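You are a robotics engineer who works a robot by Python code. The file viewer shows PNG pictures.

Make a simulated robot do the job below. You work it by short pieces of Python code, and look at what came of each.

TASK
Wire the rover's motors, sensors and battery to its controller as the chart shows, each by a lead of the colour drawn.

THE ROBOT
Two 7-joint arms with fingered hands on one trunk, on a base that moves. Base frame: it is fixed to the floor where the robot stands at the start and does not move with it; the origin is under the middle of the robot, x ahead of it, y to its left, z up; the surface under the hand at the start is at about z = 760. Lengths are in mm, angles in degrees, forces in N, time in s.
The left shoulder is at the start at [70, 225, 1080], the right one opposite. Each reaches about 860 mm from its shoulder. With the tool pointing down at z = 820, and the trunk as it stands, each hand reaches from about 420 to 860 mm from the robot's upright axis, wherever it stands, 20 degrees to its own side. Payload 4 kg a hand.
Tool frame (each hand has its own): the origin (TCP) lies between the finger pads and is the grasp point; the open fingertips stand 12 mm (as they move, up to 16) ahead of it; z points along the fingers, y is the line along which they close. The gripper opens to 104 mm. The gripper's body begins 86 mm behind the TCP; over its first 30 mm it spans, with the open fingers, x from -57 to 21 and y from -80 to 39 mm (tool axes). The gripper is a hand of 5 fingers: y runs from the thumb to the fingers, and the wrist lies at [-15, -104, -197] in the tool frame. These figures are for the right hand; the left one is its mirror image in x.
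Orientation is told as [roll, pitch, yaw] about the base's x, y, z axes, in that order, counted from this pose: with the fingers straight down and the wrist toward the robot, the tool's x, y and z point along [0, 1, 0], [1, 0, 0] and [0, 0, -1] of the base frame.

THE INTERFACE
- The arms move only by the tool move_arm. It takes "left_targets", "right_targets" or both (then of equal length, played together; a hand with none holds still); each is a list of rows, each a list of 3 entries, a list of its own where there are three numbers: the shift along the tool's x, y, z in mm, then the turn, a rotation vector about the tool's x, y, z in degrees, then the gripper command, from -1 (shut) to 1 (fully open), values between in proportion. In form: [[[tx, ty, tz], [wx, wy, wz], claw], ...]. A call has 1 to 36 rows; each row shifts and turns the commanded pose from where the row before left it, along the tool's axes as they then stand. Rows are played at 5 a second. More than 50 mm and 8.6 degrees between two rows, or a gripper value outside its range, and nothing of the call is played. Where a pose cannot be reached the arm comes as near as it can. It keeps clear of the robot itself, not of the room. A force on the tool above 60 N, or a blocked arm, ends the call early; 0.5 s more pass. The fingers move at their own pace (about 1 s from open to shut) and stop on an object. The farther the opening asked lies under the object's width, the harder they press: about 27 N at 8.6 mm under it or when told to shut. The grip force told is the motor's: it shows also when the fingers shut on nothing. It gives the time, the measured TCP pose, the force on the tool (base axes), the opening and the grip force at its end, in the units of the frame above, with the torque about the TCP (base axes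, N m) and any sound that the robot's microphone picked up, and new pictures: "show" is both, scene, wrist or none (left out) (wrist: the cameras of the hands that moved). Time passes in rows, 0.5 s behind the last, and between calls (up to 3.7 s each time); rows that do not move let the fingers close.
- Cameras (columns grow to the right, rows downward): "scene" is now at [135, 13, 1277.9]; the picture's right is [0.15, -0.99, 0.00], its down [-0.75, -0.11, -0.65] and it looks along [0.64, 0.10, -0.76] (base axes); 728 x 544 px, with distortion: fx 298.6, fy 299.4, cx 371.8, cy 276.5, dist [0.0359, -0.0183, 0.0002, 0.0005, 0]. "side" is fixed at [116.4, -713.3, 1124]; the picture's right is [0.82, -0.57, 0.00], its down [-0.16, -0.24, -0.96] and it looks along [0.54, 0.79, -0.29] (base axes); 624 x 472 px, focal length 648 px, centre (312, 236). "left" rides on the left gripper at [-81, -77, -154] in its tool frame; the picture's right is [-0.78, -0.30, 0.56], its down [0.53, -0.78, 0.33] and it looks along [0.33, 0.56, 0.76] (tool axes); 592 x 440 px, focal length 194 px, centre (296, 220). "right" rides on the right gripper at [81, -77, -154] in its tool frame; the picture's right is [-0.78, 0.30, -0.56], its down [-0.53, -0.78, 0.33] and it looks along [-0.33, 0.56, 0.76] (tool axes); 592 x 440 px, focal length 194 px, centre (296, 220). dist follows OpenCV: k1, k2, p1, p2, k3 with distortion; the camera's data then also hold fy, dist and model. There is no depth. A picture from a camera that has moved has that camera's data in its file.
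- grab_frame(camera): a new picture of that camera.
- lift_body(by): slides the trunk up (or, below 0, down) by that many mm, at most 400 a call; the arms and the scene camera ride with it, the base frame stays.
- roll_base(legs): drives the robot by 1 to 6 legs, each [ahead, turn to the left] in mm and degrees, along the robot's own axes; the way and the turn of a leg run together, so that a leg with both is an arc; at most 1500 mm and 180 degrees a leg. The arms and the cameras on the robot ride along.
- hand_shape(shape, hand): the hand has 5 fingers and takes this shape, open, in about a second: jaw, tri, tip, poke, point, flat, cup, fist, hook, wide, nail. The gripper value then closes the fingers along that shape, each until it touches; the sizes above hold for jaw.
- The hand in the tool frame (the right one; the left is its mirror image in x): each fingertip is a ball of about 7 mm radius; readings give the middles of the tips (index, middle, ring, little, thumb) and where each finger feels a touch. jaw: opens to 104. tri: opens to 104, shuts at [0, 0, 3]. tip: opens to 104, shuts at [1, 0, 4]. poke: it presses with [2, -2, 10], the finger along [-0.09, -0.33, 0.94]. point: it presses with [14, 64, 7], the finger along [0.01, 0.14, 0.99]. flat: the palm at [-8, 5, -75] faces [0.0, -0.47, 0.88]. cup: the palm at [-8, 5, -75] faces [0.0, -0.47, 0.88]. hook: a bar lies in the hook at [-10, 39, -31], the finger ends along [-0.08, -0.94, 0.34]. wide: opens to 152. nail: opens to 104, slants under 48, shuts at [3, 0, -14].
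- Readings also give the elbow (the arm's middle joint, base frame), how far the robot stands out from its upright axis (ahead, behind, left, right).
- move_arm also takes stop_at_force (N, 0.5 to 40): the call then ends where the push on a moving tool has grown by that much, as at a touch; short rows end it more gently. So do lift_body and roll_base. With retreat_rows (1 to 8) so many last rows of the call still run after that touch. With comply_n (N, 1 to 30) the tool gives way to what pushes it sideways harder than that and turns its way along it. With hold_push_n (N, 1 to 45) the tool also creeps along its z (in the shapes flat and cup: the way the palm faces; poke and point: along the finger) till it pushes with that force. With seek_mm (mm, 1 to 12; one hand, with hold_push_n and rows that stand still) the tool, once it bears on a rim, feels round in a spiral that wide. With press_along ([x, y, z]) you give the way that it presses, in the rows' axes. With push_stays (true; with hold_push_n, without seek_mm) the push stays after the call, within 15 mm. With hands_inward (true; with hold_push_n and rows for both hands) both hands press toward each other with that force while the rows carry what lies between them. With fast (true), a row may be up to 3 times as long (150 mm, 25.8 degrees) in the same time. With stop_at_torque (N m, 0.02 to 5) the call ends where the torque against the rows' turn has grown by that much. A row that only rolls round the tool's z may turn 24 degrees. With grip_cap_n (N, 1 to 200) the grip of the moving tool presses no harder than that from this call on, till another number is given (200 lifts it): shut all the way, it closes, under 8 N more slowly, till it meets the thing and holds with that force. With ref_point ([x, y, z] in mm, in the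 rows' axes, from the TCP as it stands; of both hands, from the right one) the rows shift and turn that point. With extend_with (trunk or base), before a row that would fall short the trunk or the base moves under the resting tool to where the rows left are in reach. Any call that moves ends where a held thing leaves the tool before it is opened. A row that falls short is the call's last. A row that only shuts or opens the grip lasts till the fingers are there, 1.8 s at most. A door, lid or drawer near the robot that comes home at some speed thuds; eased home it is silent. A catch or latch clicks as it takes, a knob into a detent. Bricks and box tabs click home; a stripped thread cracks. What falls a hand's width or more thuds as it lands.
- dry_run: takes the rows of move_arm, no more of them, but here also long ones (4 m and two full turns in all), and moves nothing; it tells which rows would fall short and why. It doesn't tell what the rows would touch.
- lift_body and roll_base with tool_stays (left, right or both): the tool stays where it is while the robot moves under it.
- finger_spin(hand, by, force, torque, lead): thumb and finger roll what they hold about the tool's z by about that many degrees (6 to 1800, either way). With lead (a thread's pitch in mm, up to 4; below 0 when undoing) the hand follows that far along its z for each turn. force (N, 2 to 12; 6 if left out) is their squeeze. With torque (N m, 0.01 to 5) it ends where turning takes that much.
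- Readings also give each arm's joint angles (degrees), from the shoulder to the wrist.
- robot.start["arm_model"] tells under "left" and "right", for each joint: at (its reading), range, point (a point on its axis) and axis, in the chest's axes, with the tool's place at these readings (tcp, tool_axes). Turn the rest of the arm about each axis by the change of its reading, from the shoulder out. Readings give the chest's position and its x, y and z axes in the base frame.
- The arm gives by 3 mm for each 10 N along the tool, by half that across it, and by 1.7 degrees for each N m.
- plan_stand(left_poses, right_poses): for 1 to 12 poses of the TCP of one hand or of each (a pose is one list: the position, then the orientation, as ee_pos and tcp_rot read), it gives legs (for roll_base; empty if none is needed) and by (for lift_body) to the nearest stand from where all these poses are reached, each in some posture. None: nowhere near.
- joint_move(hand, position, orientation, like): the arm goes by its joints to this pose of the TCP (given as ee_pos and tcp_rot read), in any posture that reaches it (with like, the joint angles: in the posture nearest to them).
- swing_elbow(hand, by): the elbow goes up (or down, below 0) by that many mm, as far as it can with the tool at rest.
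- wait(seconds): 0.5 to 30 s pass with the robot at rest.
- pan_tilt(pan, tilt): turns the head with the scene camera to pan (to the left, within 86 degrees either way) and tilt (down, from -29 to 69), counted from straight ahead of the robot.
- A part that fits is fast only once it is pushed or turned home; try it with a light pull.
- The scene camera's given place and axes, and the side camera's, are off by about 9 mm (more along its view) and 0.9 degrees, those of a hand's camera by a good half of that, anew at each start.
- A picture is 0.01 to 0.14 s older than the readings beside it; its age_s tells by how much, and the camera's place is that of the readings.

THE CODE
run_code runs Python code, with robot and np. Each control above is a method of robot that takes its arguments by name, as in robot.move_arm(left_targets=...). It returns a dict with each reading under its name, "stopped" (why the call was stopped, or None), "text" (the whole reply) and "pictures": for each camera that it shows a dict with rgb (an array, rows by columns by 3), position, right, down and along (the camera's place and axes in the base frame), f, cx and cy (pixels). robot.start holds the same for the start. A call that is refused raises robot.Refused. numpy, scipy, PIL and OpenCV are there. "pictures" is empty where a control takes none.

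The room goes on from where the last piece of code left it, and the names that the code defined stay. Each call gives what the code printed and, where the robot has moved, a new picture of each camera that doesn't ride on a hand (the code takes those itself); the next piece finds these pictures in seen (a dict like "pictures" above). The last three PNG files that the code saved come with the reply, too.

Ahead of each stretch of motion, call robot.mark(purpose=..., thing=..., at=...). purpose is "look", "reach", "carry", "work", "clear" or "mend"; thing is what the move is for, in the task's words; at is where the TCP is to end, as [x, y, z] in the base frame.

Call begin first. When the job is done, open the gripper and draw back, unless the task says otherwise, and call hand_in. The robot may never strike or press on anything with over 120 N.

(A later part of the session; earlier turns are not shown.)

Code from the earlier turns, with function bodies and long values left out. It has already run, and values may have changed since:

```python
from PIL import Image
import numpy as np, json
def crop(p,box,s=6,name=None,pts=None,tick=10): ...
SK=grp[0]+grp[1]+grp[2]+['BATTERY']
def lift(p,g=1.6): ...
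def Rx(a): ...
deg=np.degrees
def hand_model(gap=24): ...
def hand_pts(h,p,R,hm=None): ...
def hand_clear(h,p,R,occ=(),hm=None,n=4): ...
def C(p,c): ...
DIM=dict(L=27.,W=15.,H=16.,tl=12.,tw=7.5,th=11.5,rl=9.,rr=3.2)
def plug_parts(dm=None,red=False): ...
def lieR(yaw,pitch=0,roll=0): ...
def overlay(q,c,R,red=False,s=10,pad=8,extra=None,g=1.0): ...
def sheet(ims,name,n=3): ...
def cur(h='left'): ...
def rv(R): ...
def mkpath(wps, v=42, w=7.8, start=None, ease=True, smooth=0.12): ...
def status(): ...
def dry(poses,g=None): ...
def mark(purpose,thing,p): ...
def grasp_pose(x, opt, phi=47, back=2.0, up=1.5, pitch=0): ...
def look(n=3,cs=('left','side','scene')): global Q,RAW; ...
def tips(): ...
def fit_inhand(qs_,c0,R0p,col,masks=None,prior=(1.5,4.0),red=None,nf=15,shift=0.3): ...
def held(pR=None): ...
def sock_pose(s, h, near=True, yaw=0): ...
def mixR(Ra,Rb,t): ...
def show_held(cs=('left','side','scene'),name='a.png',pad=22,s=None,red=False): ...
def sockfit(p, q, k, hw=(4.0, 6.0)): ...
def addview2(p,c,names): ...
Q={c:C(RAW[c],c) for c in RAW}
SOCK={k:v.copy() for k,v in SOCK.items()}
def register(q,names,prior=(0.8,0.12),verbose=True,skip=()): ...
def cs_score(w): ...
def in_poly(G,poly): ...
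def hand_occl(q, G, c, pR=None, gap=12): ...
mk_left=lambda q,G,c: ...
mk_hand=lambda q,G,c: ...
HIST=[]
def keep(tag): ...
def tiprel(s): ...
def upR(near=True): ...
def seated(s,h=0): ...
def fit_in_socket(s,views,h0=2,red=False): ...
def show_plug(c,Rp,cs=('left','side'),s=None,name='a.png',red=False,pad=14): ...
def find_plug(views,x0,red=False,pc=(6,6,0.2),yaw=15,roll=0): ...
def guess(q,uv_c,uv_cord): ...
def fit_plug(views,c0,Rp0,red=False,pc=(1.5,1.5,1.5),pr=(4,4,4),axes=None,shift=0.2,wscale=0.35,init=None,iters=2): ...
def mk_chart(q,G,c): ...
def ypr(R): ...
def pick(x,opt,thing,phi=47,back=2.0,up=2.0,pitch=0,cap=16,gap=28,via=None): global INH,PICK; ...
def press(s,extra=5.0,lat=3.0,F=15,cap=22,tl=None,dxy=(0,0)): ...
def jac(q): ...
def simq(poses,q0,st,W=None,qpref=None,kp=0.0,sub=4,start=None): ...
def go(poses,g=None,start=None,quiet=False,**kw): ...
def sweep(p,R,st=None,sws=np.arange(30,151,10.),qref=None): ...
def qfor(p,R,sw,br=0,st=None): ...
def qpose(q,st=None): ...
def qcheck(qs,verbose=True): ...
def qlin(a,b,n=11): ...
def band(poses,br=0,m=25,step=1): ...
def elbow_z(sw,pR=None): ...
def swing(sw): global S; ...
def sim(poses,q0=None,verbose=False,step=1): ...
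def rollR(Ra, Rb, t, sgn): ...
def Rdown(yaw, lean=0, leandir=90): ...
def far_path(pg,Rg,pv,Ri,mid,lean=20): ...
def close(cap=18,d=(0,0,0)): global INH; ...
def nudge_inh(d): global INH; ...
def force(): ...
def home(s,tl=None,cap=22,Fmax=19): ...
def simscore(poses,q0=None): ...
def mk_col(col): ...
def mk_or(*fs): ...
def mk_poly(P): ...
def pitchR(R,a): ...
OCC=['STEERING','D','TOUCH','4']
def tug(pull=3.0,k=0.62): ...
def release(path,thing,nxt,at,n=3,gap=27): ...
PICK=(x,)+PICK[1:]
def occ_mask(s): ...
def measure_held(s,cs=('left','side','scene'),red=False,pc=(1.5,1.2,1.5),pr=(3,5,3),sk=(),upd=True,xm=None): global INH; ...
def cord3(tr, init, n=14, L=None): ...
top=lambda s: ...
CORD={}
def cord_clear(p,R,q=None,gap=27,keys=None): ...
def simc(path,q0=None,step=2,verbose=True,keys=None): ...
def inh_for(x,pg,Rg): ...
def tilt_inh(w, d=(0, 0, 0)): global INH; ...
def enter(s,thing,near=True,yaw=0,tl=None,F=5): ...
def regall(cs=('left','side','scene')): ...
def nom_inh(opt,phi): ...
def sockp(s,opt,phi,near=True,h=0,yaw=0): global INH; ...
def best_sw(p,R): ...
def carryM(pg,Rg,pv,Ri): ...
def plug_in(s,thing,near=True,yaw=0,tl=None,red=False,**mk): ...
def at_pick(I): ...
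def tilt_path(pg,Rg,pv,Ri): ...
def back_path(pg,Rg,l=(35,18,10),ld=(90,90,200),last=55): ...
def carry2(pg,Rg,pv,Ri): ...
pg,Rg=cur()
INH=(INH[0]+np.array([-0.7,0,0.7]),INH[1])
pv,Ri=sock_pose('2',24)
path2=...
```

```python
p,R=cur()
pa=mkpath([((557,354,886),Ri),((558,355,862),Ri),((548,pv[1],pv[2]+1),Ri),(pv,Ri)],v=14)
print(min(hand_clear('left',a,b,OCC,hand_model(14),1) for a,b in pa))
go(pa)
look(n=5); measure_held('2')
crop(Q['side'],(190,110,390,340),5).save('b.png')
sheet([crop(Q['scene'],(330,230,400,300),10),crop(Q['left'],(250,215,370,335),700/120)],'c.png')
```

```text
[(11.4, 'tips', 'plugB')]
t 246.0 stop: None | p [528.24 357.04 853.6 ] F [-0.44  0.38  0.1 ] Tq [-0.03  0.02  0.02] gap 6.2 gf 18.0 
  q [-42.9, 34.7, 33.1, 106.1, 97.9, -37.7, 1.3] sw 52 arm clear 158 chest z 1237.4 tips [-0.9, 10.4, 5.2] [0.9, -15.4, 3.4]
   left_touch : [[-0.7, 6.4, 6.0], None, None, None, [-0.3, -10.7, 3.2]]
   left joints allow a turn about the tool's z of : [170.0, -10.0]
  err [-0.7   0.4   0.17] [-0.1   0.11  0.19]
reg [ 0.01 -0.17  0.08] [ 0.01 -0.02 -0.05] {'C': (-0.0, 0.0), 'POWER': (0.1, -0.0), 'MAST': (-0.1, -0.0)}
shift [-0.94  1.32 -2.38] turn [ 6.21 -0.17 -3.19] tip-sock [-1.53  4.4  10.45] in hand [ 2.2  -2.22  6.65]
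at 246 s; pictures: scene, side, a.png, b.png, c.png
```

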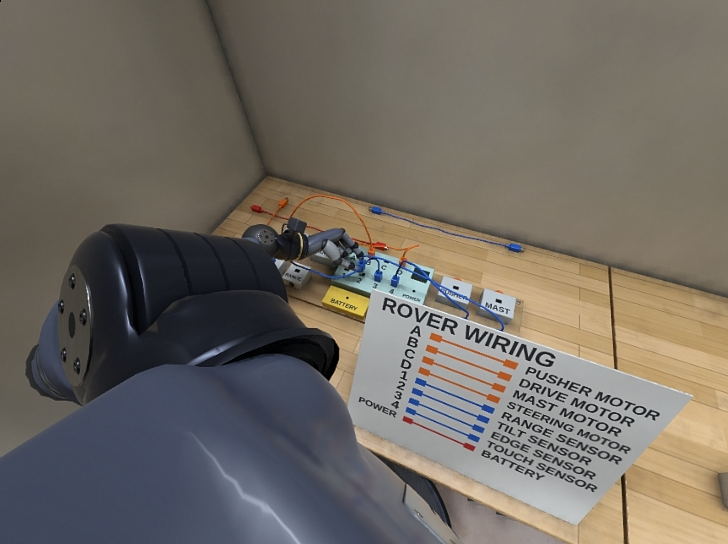

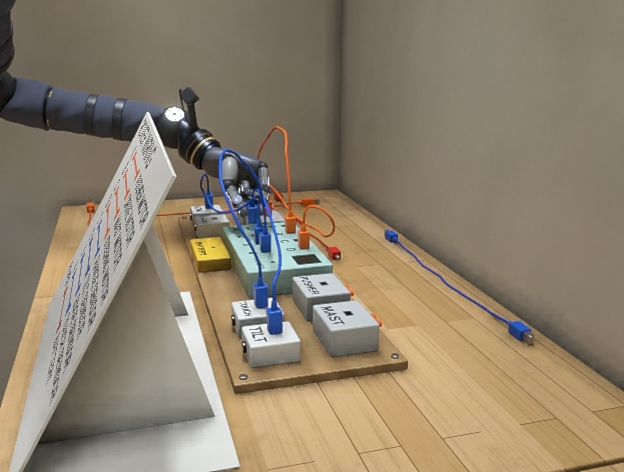

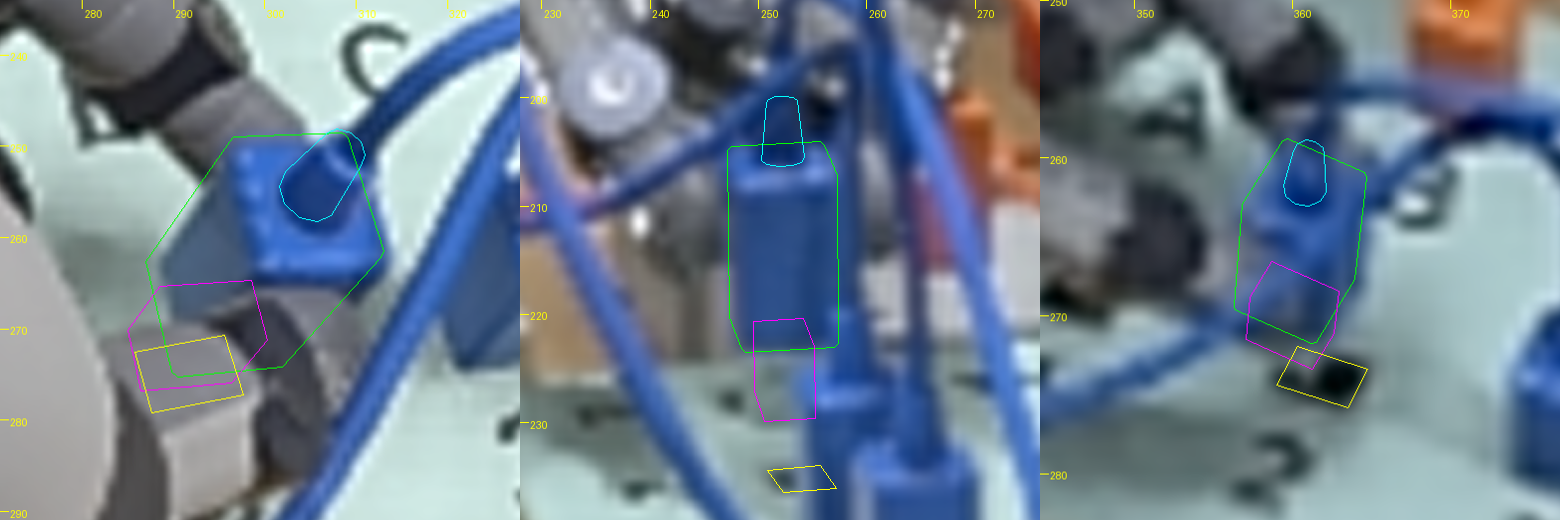

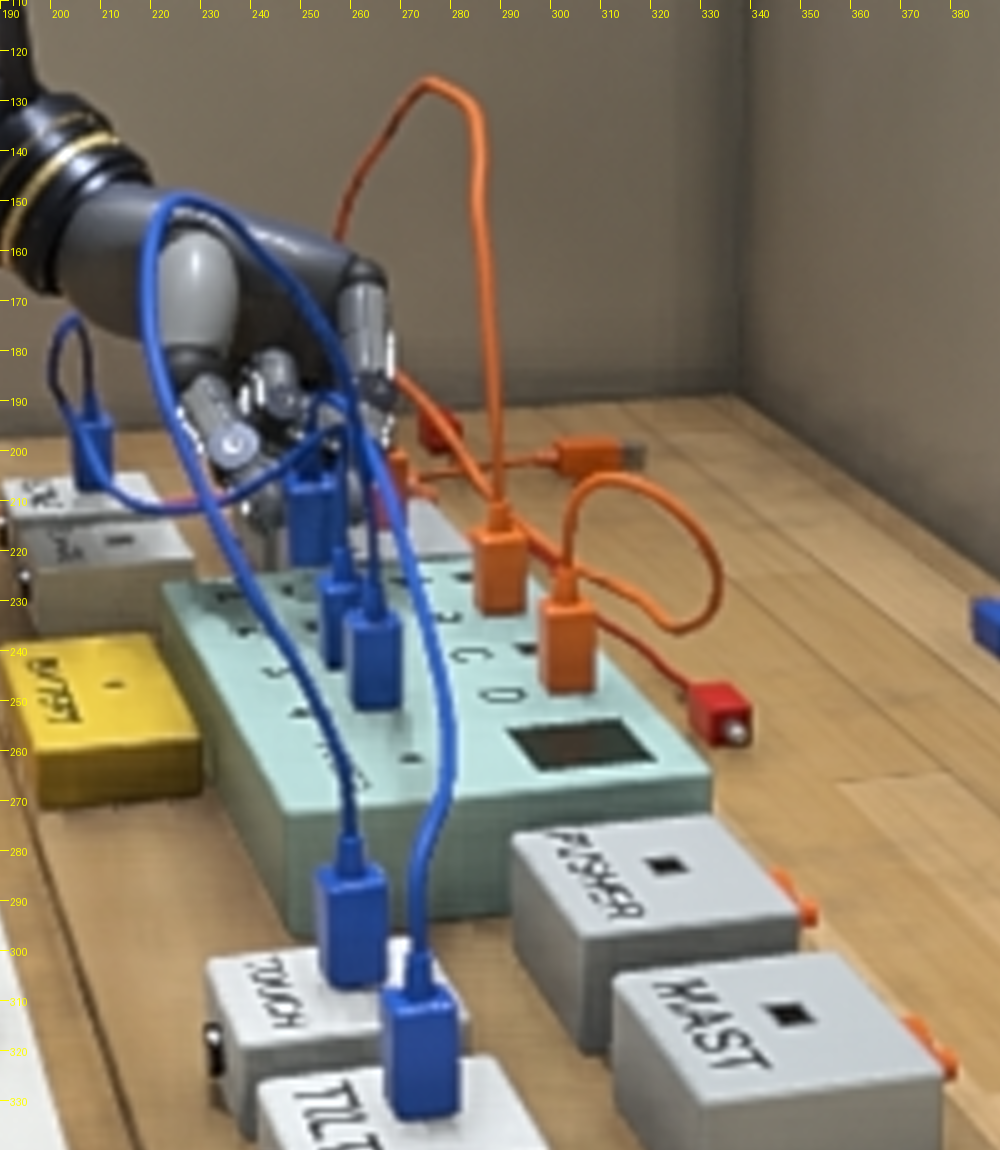

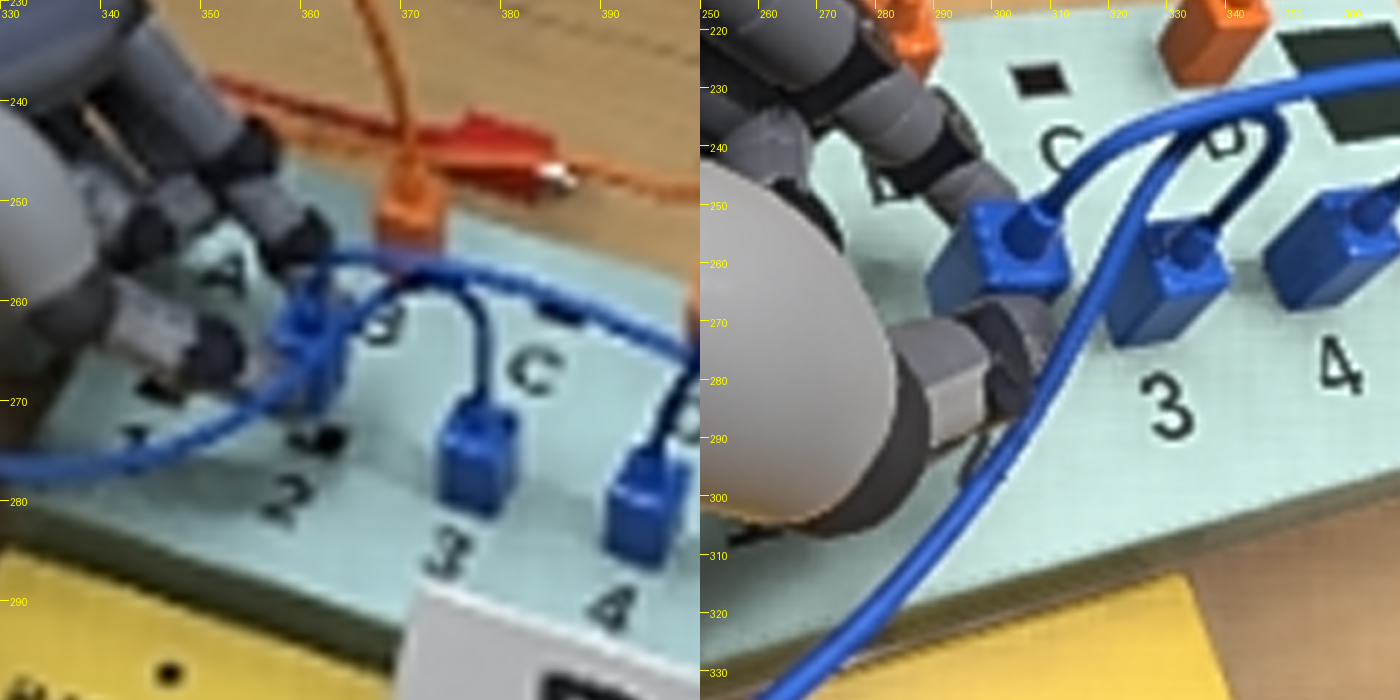

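```python
def mk_line(P,r):
    P=np.array(P,float)
    def f(q,G,c):
        a,b=P[:-1],P[1:]; d=b-a; U=G.reshape(-1,2); w=np.clip(((U[:,None]-a)*d).sum(-1)/(d*d).sum(-1),0,1)
        return (np.linalg.norm(U[:,None]-a-w[...,None]*d,axis=-1).min(1)<r).reshape(G.shape[:2])
    return f
def refit(s,masks,c0,Rp0,red=False,pc=(1.5,1.2,1.5),pr=(3,5,3),upd=True):
    global INH
    base={'left':[mk_left],'side':[mk_hand,mk_chart],'scene':[mk_hand]}; oc=[occ_mask(o) for o in OCC]
    c1,Rp1=fit_plug([(Q[k],mk_or(*(base[k]+oc+masks[k]))) for k in masks],c0,Rp0,red,pc=pc,pr=pr); p,R=cur()
    print('shift',c1-c0,'tilt',deg(rv(Rp1@c_up(Rp1).T)),'tip-sock',c1+Rp1[:,0]*(DIM['L']/2+DIM['tl'])-SOCK[s],'in hand',R.T@(c1-p))
    if upd: INH=(R.T@(c1-p),R.T@Rp1)
    e=[SOCK[s]+np.array([[4,6,0],[4,-6,0],[-4,-6,0],[-4,6,0],[4,6,0]])]
    sheet([overlay(Q[k],c1,Rp1,red,pad=8 if k=='left' else 6,extra=e,g=1.2) for k in masks],'a.png')
def c_up(Rp):
    U=upR(); return U if Rp[:,1]@U[:,1]>0 else U@Rx(np.array(np.pi))
c0,Rp0=held(); Rp0=mixR(Rp0,c_up(Rp0),0.5); c0=c0+[0.3,-0.8,0.8]
refit('2',{'left':[mk_line([(328,246),(318,264),(308,283),(300,295)],4.5),mk_poly([(316,245),(335,245),(335,280),(316,280)])],
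 'side':[mk_poly([(256,190),(275,190),(275,240),(256,240)]),mk_line([(235,210),(243,205),(250,199),(256,196)],2.6)],
 'scene':[mk_line([(346,275.5),(354,271.5),(360,267),(364,262.5),(368,259)],1.9),mk_line([(362,255.5),(372,256)],1.8)]},c0,Rp0)
```

```text
shift [-0.91  0.8  -0.42] tilt [ 5.22  0.27 -4.6 ] tip-sock [-2.27  4.02 10.79] in hand [ 1.92 -2.83  6.41]
at 246 s; pictures: a.png
```

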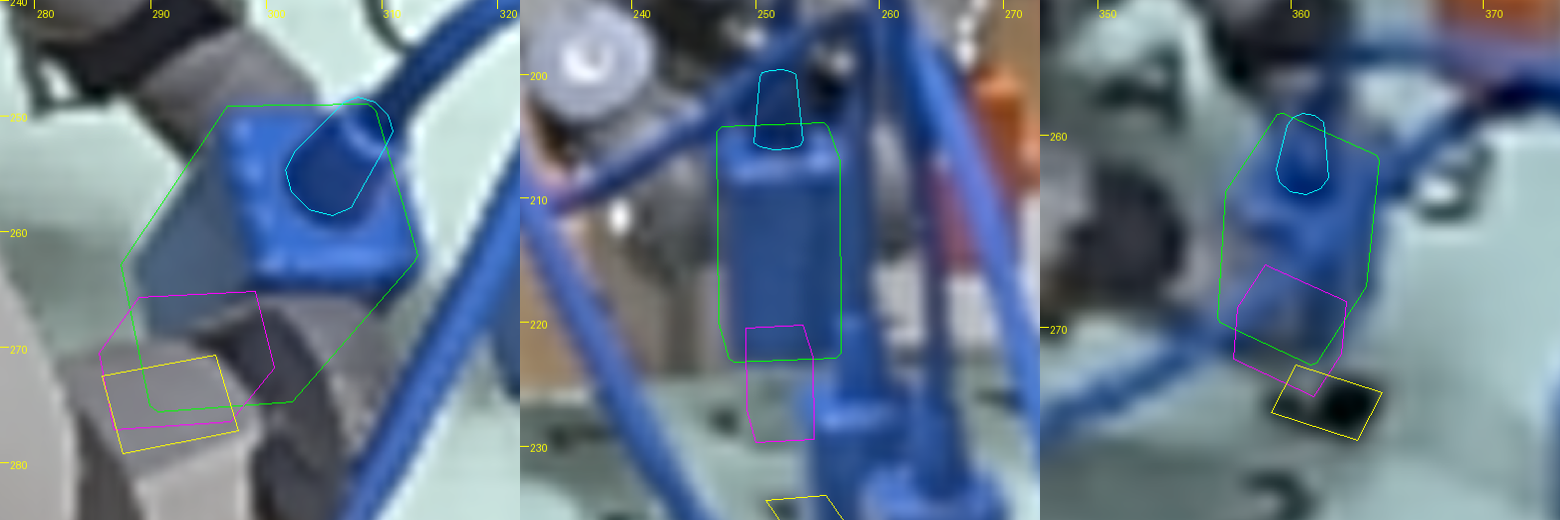

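```python
tilt_inh((-1.5,0,1.5),(0.3,-0.8,0)); print(tiprel('2'),hand_clear('left',*sock_pose('2',0),OCC))
plug_in('2','blue plug into socket 2')
```

```text
[-2.05  2.19 10.71] [(3.6, 'curled', 'ctl'), (10.4, 'tips', 'ctl'), (13.5, 'palm', 'plugSTEERING'), (17.3, 'curled', 'STEERING_m')]
before [ 2.07 -0.01  3.15] None
t 248.7 stop: stopped in row 4 (left hand): the force on the tool changed by as much as was asked; the commanded pose now lies on the row's line, as far along as the tool got | p [530.26 357.61 845.5 ] F [-0.19  0.57  0.9 ] Tq [ 0.01 -0.01  0.03] gap 6.2 gf 17.8 
  q [-41.0, 30.9, 32.6, 104.1, 100.4, -37.0, -1.7] sw 49 arm clear 138 chest z 1237.3 tips [-0.9, 10.4, 5.2] [0.9, -15.4, 3.4]
   left_touch : [[-1.6, 6.0, 5.1], None, None, None, [0.8, -10.3, 3.0]]
   left joints allow a turn about the tool's z of : [160.0, -10.0]
   stopped in row 4 (left hand) : the force on the tool changed by as much as was asked; the commanded pose now lies on the row's line, as far along as the tool got
  err [ 0.01  0.81 12.38] [0. 0. 0.]
tip [0.43 0.81 2.85]
reg [ 0.01  1.   -0.39] [-0.04 -0.04  0.05] {'C': (-0.1, -0.0), 'POWER': (-0.0, 0.0), 'MAST': (0.0, 0.1)}
shift [ 0.19 -0.4  -1.21] turn [-1.05 -6.02 -0.12] tip-sock [ 3.29 -0.06  1.79] in hand [ 1.94 -2.4   8.37]
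at 249 s; pictures: scene, side, a.png
```

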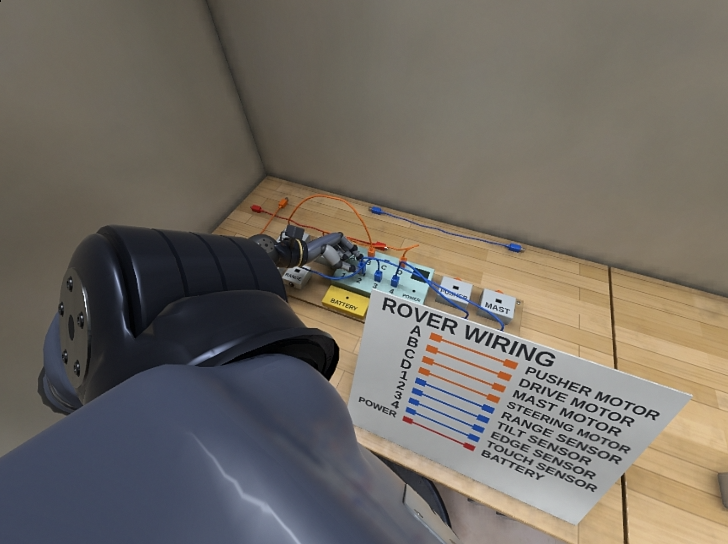

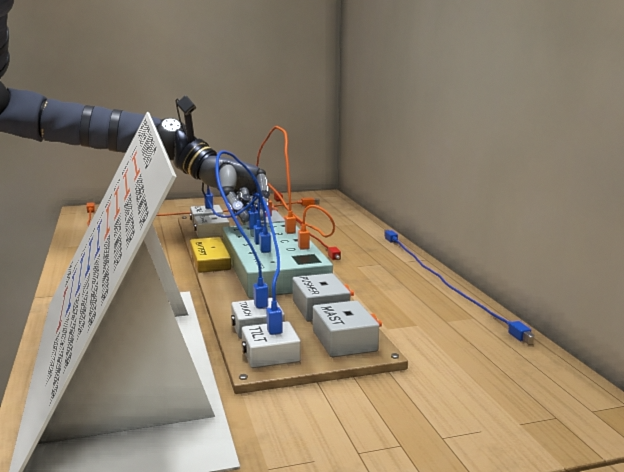

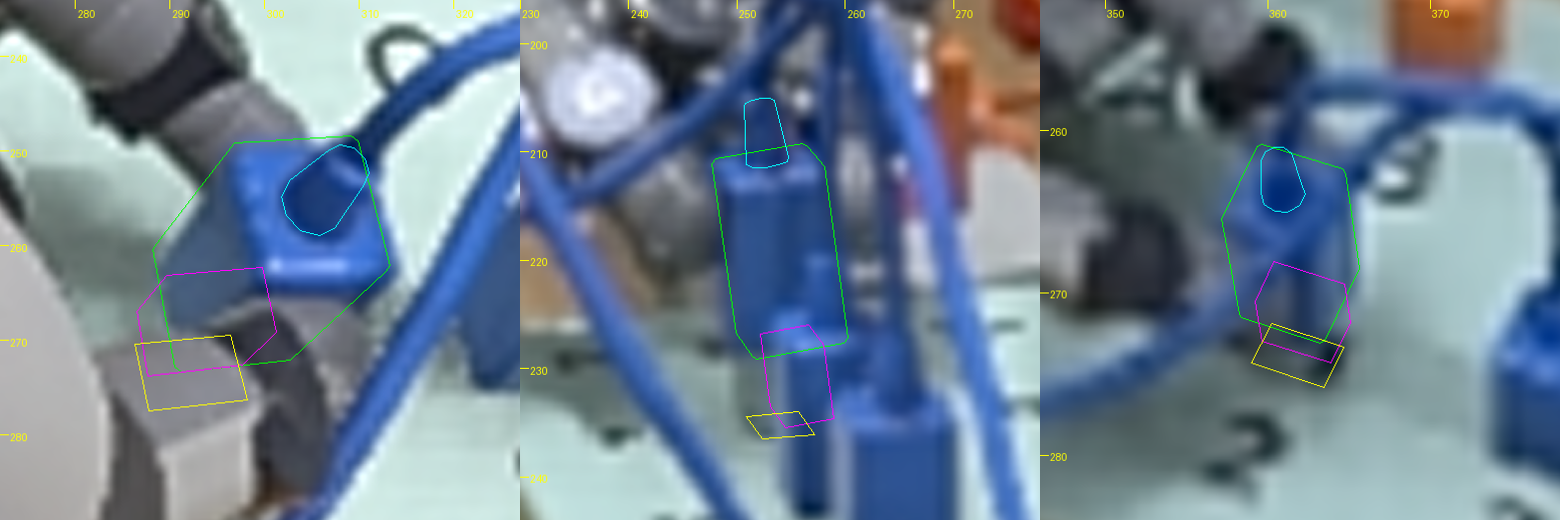

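```python
look(n=10); regall()
c0,Rp0=held(); e=[SOCK['2']+np.array([[4,6,0],[4,-6,0],[-4,-6,0],[-4,6,0],[4,6,0]])]
sheet([overlay(Q[k],c0,Rp0,pad=8 if k=='left' else 5,extra=e,g=1.3) for k in ('left','side','scene')],'a.png')
sheet([crop(lift(Q['side'],1.2),(242,214,268,240),28),crop(lift(Q['scene'],1.3),(350,256,376,282),28)],'b.png')
crop(lift(Q['side'],1.3),(190,150,300,260),9).save('c.png')
print(hand_clear('left',*cur(),OCC,hand_model(14),6))
```

```text
[(18.1, 'curled', 'ctl'), (20.9, 'palm', 'plugSTEERING'), (24.7, 'tips', 'ctl'), (28.2, 'curled', 'plugSTEERING'), (28.6, 'tips', 'plugB'), (28.9, 'curled', 'STEERING_m')]
at 249 s; pictures: a.png, b.png, c.png
```

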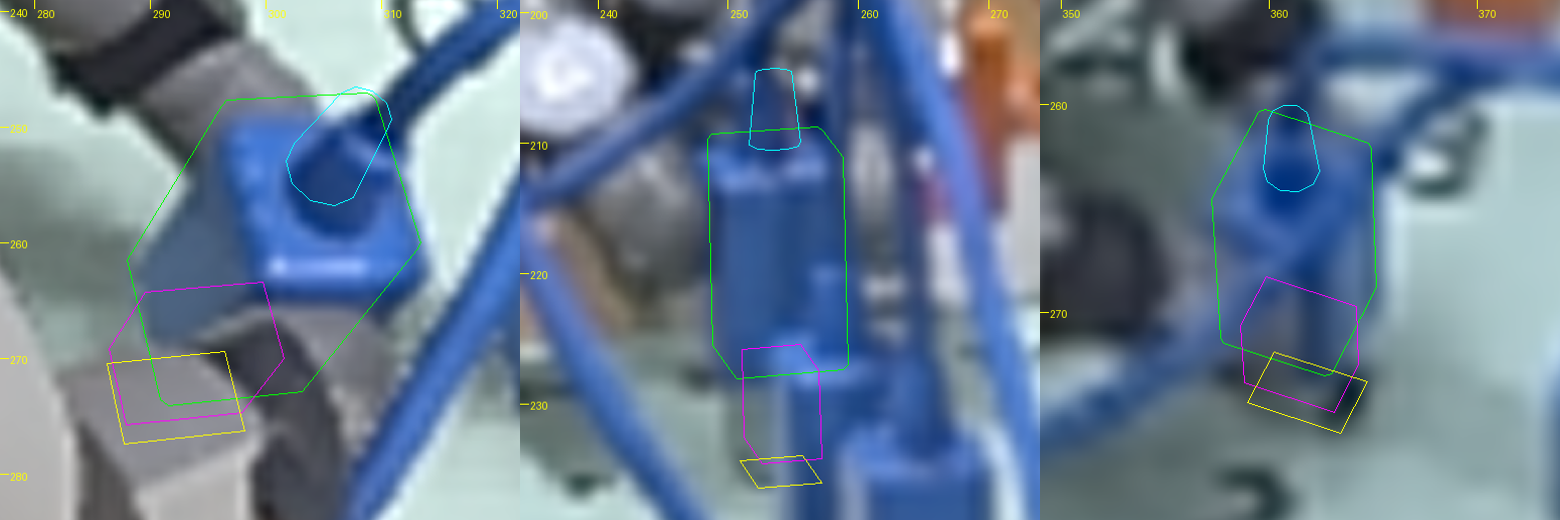

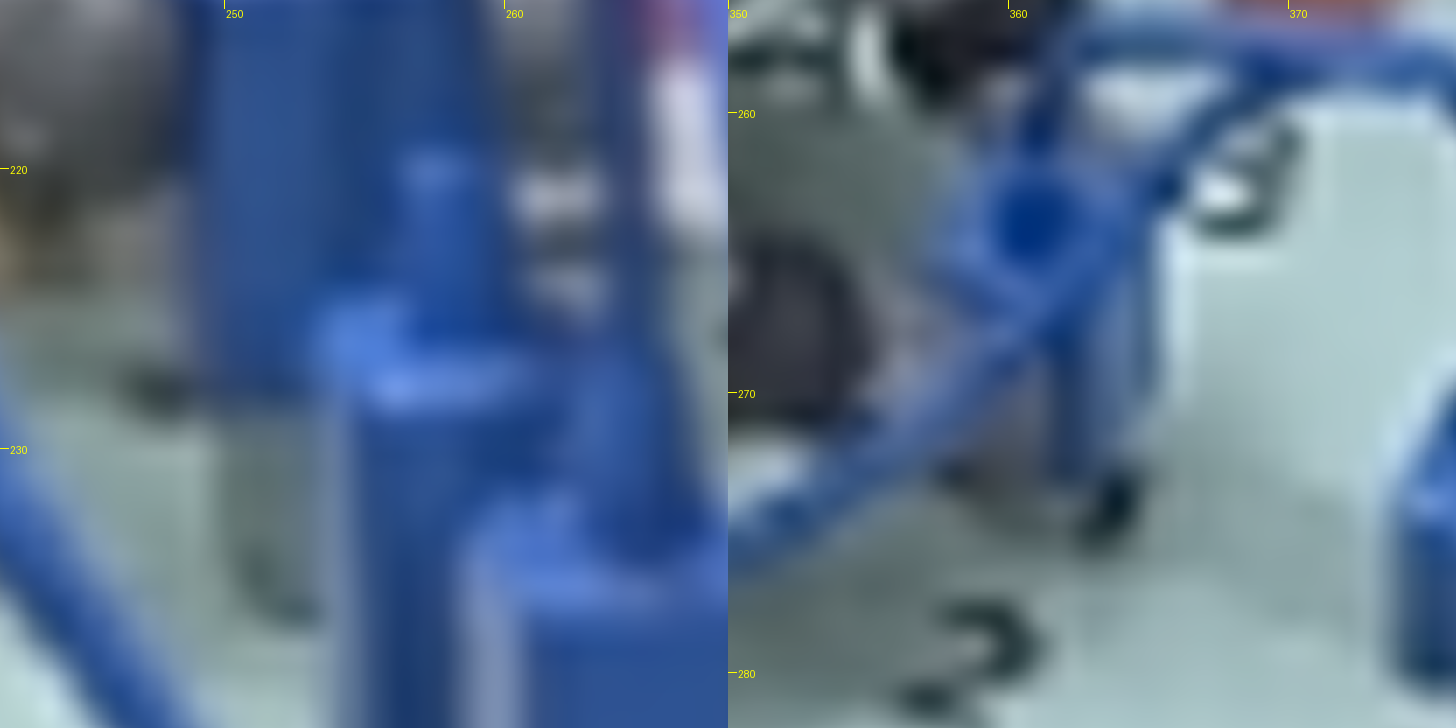

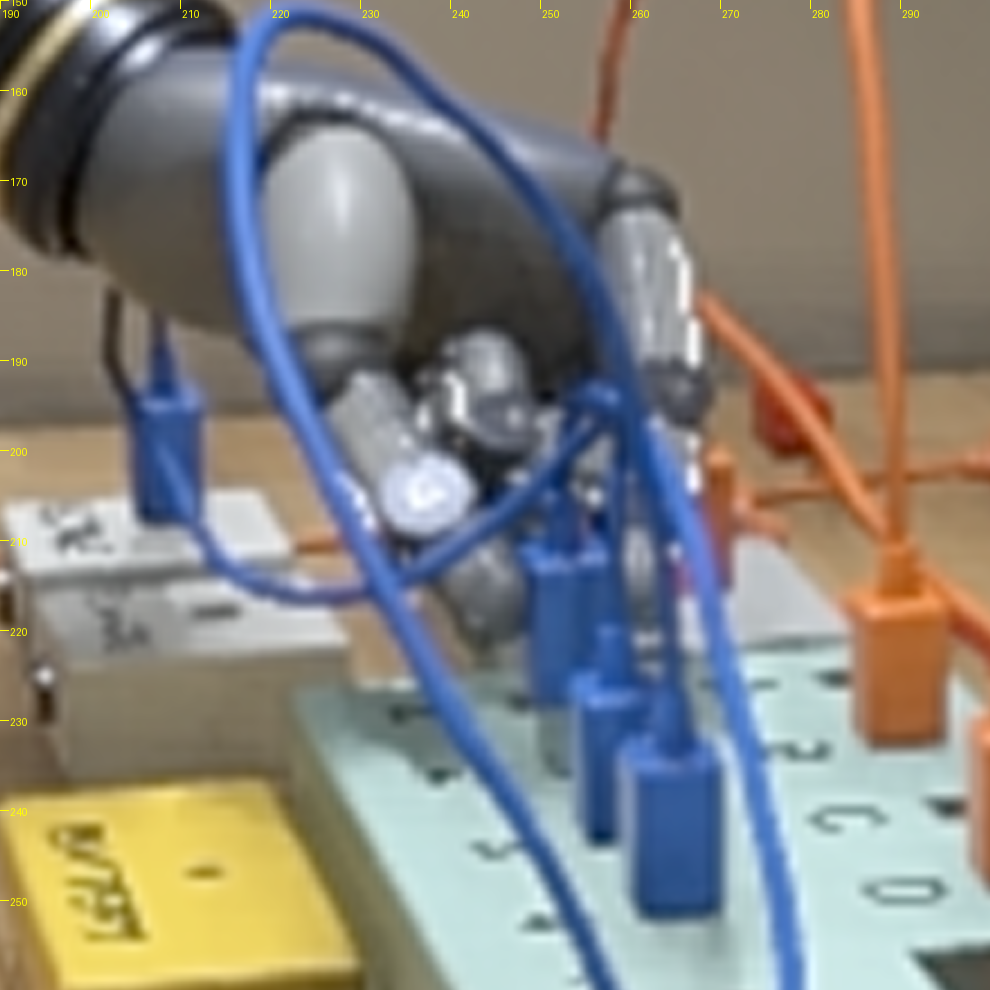

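```python
def set_tip(s,t,tl=None):
    global INH
    p,R=cur(); INH=(INH[0]+R.T@(np.array(t,float)+[0,0,(tl or DIM['tl'])-DIM['tl']]-tiprel(s)),INH[1])
def retry(s,thing,F=5.5,depth=8):
    p,R=cur(); d=np.r_[-tiprel(s)[:2],0]; mark('work',thing,p+d-[0,0,11])
    go([(p+d*0.7,R),(p+d,R)]+[(p+d+[0,0,-depth*(i+1)/5],R) for i in range(5)],stop_at_force=F); print('tip',tiprel(s))
set_tip('2',(-1.3,1.8,0.3)); retry('2','blue plug into socket 2')
ok=False
if tiprel('2')[2]<-3:
    h=home('2'); print('heard',h)
    if h: ok=tug(); print('held',ok)
if ok: OCC.append('2')
look(n=6); regall()
c0,Rp0=held(); sheet([overlay(Q[k],c0,Rp0,pad=8 if k=='left' else 5,extra=e,g=1.3) for k in ('left','side','scene')],'a.png')
```

```text
t 250.3 stop: stopped in row 6 (left hand): the force on the tool changed by as much as was asked; the commanded pose now lies on the row's line, as far along as the tool got | p [531.31 356.7  845.  ] F [0.51 0.06 2.9 ] Tq [0.01 0.01 0.02] gap 6.2 gf 17.7 
  q [-40.9, 31.0, 32.4, 104.2, 100.0, -36.9, -1.4] sw 49 arm clear 138 chest z 1237.3 tips [-0.9, 10.4, 5.2] [0.3, -14.8, 3.4]
   left_touch : [[-0.4, 5.5, 5.3], None, None, None, [0.1, -9.5, 2.9]]
   left joints allow a turn about the tool's z of : [160.0, -10.0]
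   stopped in row 6 (left hand) : the force on the tool changed by as much as was asked; the commanded pose now lies on the row's line, as far along as the tool got
  err [-0.26  0.88  7.5 ] [0. 0. 0.]
tip [-0.26  0.88 -0.2 ]
at 250 s; pictures: scene, side, a.png
```

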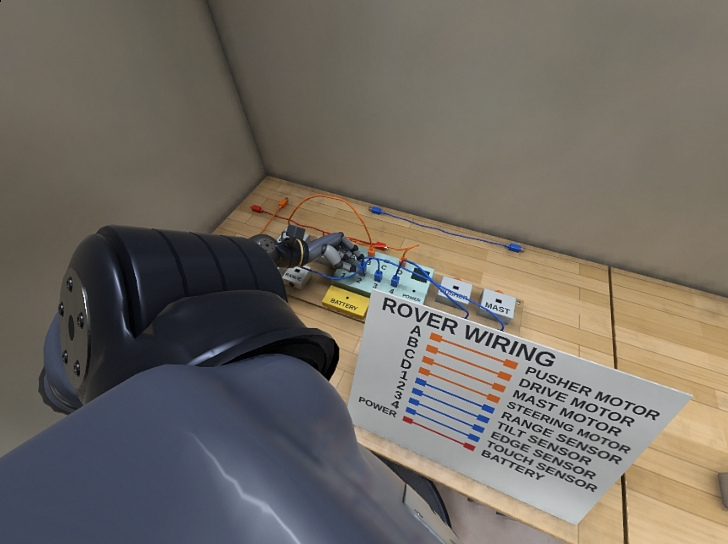

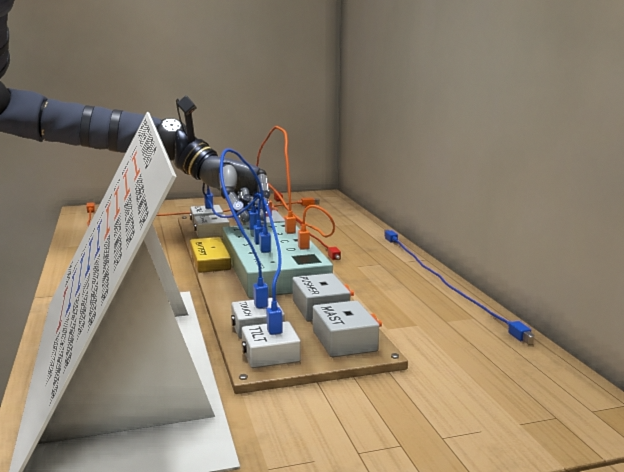

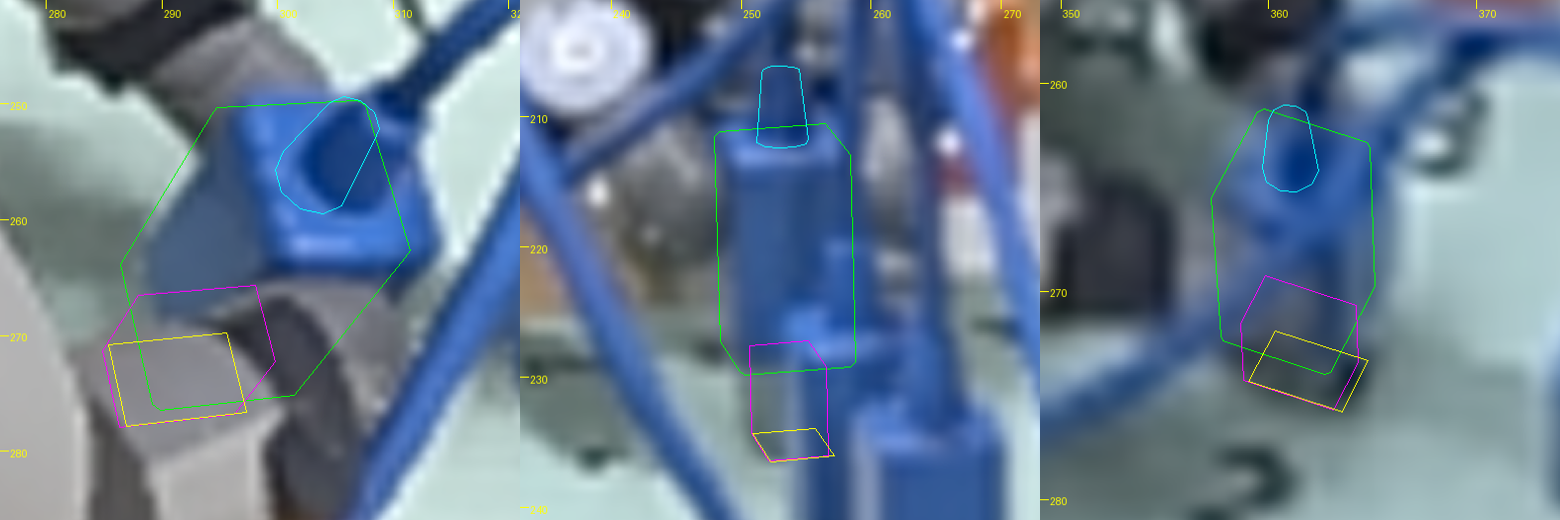

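```python
keep('2 rim')
H_=dict((h[0],h) for h in HIST); Rw=H_['midB2L'][2]
ql=C(Rw['left'],'left'); qs_=register(C(Rw['scene'],'scene'),SK,verbose=False,skip=OCC,prior=(1.0,0.1))[0]
xg=np.array([725.7,246.9,767.5]); ims=[]
for roll in (0,90):
    c,Rp=fit_plug([(ql,None)],xg,lieR(54,0,roll),pc=(3,3,0.3),pr=(1,1,5))
    ims.append(overlay(ql,c,Rp,pad=4,g=1.2))
ims.append(crop(lift(ql,1.2),(338,262,372,296),520/34).resize((520,520)))
ims.append(crop(qs_,(410,229,434,253),520/24).resize((520,520)))
qo=C(H_['B1L hover'][2]['left'],'left'); ims.append(crop(qo,(310,225,375,290),8).resize((520,520)))
ims.append(crop(lift(Q['side'],1.2),(242,214,268,240),20).resize((520,520)))
sheet(ims,'a.png')
```

```text
at 250 s; pictures: a.png
```

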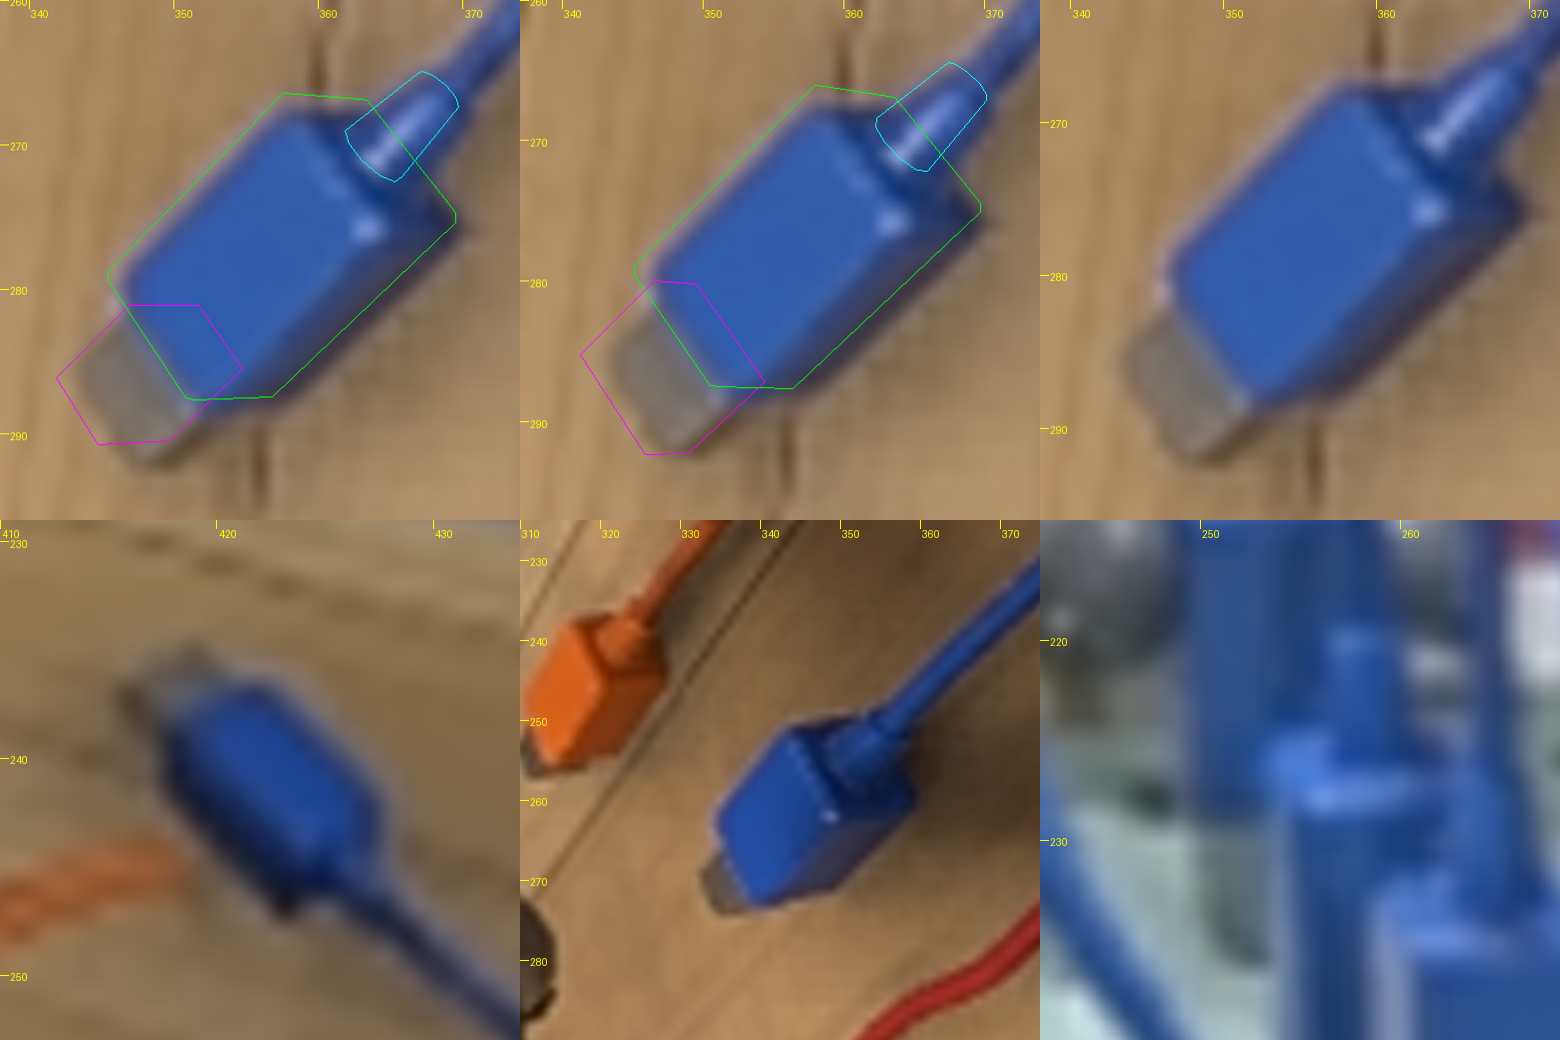

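```python
INH=(np.array([0.6,-2.3,6.8]),INH[1])
for yaw in (90,75,60,-90):
    p,R=sock_pose('2',0,True,yaw); print(yaw,hand_clear('left',p,R,OCC,hand_model(14),3),best_sw(p,R))
def plug_pose(c,Rp):
    R=Rp@INH[1].T; return np.array(c,float)-R@INH[0],R
# in-hand frame: make it match lieR(yaw) at the pick
print(ypr(PICK[3]@INH[1]))
for place,yaw in (((708,268),50),((708,268),65),((720,255),60)):
  for dl in (0,15,30):
    for rho in (0,-25,-40,-55):
        Rp=lieR(yaw,dl,rho); p,R=plug_pose(np.r_[place,790],Rp)
        P=np.concatenate(plug_parts()[:2])@Rp.T+np.r_[place,790]; H=hand_pts('left',p,R,hand_model(27))
        low=min(P[:,2].min(),(H['tips'][0][:,2]-H['tips'][1]).min()); p=p+[0,0,762-low]
        print(place,yaw,dl,rho,'centre z',round(790+762-low),'left side down' if Rp[2,1]<-0.01 else '',hand_clear('left',p,R,OCC,hand_model(27),2),best_sw(p,R))
```

```text
90 [(-23.0, 'wrist', 'chart'), (6.1, 'flange', 'chart'), (9.6, 'tips', 'ctl')] none
75 [(-25.6, 'wrist', 'chart'), (5.8, 'flange', 'chart'), (9.6, 'tips', 'ctl')] none
60 [(5.4, 'curled', 'ctl'), (9.6, 'tips', 'ctl'), (17.0, 'fingers', 'ctl')] (30, 120)
-90 [(-9.8, 'curled', 'plugB'), (2.0, 'curled', 'ctl'), (9.1, 'fingers', 'plug3')] (70, 130)
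[54.36 -3.62  3.39]
(708, 268) 50 0 0 centre z 769  [(13.3, 'flange', 'plugD'), (14.9, 'fingers', 'table')] (30, 120)
(708, 268) 50 0 -25 centre z 775 left side down [(-25.4, 'cam', 'ctl'), (-19.5, 'flange', 'plugD')] (30, 130)
(708, 268) 50 0 -40 centre z 780 left side down [(-40.9, 'flange', 'plug3'), (-37.5, 'cam', 'ctl')] (30, 130)
(708, 268) 50 0 -55 centre z 783 left side down [(-61.5, 'flange', 'ctl'), (-50.4, 'wrist', 'bat')] none
(708, 268) 50 15 0 centre z 774  [(22.3, 'fingers', 'table'), (40.7, 'flange', 'plugD')] (30, 120)
(708, 268) 50 15 -25 centre z 775 left side down [(4.0, 'flange', 'plugD'), (5.0, 'wrist', 'plug3')] (30, 130)
(708, 268) 50 15 -40 centre z 779 left side down [(-31.0, 'flange', 'plug3'), (-23.4, 'wrist', 'plug3')] (30, 130)
(708, 268) 50 15 -55 centre z 782 left side down [(-49.5, 'wrist', 'ctl'), (-44.2, 'flange', 'plug3')] none
(708, 268) 50 30 0 centre z 780  [(29.0, 'fingers', 'table'), (47.4, 'tips', 'RR')] (30, 120)
(708, 268) 50 30 -25 centre z 781 left side down [(14.9, 'flange', 'plugB'), (23.5, 'fingers', 'table')] (30, 120)
(708, 268) 50 30 -40 centre z 781 left side down [(-7.5, 'flange', 'plugB'), (-4.5, 'wrist', 'plug3')] (30, 130)
(708, 268) 50 30 -55 centre z 780 left side down [(-36.7, 'flange', 'plug3'), (-26.1, 'wrist', 'ctl')] (30, 130)
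(708, 268) 65 0 0 centre z 769  [(14.9, 'fingers', 'table'), (19.7, 'cam', 'PUSHER_m')] (30, 130)
(708, 268) 65 0 -25 centre z 775 left side down [(-17.3, 'flange', 'plugD'), (-10.8, 'cam', 'PUSHER_m')] (30, 130)
(708, 268) 65 0 -40 centre z 780 left side down [(-36.1, 'flange', 'plug4'), (-27.1, 'wrist', 'ctl')] (30, 130)
(708, 268) 65 0 -55 centre z 783 left side down [(-59.3, 'flange', 'ctl'), (-44.7, 'wrist', 'ctl')] none
(708, 268) 65 15 0 centre z 774  [(22.3, 'fingers', 'table'), (39.9, 'flange', 'plugD')] (30, 120)
(708, 268) 65 15 -25 centre z 775 left side down [(-10.6, 'flange', 'plugD'), (4.7, 'wrist', 'plug4')] (30, 130)
(708, 268) 65 15 -40 centre z 779 left side down [(-31.8, 'flange', 'plug4'), (-24.5, 'flange', 'plugD')] (30, 130)
(708, 268) 65 15 -55 centre z 782 left side down [(-46.2, 'wrist', 'ctl'), (-44.2, 'flange', 'plug4')] none
(708, 268) 65 30 0 centre z 780  [(29.0, 'fingers', 'table'), (50.5, 'curled', 'table')] (30, 120)
(708, 268) 65 30 -25 centre z 781 left side down [(12.2, 'flange', 'plugD'), (23.5, 'fingers', 'table')] (30, 120)
(708, 268) 65 30 -40 centre z 781 left side down [(-12.9, 'flange', 'plugD'), (-9.9, 'flange', 'plug3')] (30, 130)
(708, 268) 65 30 -55 centre z 780 left side down [(-41.2, 'flange', 'plug4'), (-26.1, 'wrist', 'ctl')] (30, 130)
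(720, 255) 60 0 0 centre z 769  [(14.9, 'fingers', 'table'), (19.7, 'cam', 'PUSHER_m')] (30, 130)
(720, 255) 60 0 -25 centre z 775 left side down [(-16.0, 'flange', 'plugD'), (-14.9, 'wrist', 'plug4')] (30, 130)
(720, 255) 60 0 -40 centre z 780 left side down [(-41.4, 'flange', 'plug4'), (-31.8, 'flange', 'plugD')] (30, 130)
(720, 255) 60 0 -55 centre z 783 left side down [(-61.5, 'flange', 'ctl'), (-56.6, 'wrist', 'ctl')] none
(720, 255) 60 15 0 centre z 774  [(22.3, 'fingers', 'table'), (45.0, 'curled', 'table')] (30, 120)
(720, 255) 60 15 -25 centre z 775 left side down [(-7.4, 'flange', 'plugD'), (4.6, 'wrist', 'plug4')] (30, 130)
(720, 255) 60 15 -40 centre z 779 left side down [(-35.8, 'flange', 'plugD'), (-32.5, 'flange', 'plug4')] (30, 130)
(720, 255) 60 15 -55 centre z 782 left side down [(-49.5, 'wrist', 'ctl'), (-41.2, 'flange', 'plug4')] none
(720, 255) 60 30 0 centre z 780  [(29.0, 'fingers', 'table'), (50.5, 'curled', 'table')] (30, 120)
(720, 255) 60 30 -25 centre z 781 left side down [(16.1, 'flange', 'plugD'), (23.5, 'fingers', 'table')] (30, 120)
(720, 255) 60 30 -40 centre z 781 left side down [(-15.1, 'wrist', 'plug3'), (-14.6, 'flange', 'plugD')] (30, 130)
(720, 255) 60 30 -55 centre z 780 left side down [(-40.4, 'flange', 'plug4'), (-33.8, 'flange', 'plugD')] (30, 130)
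at 250 s; pictures: none, as the robot has not moved
```

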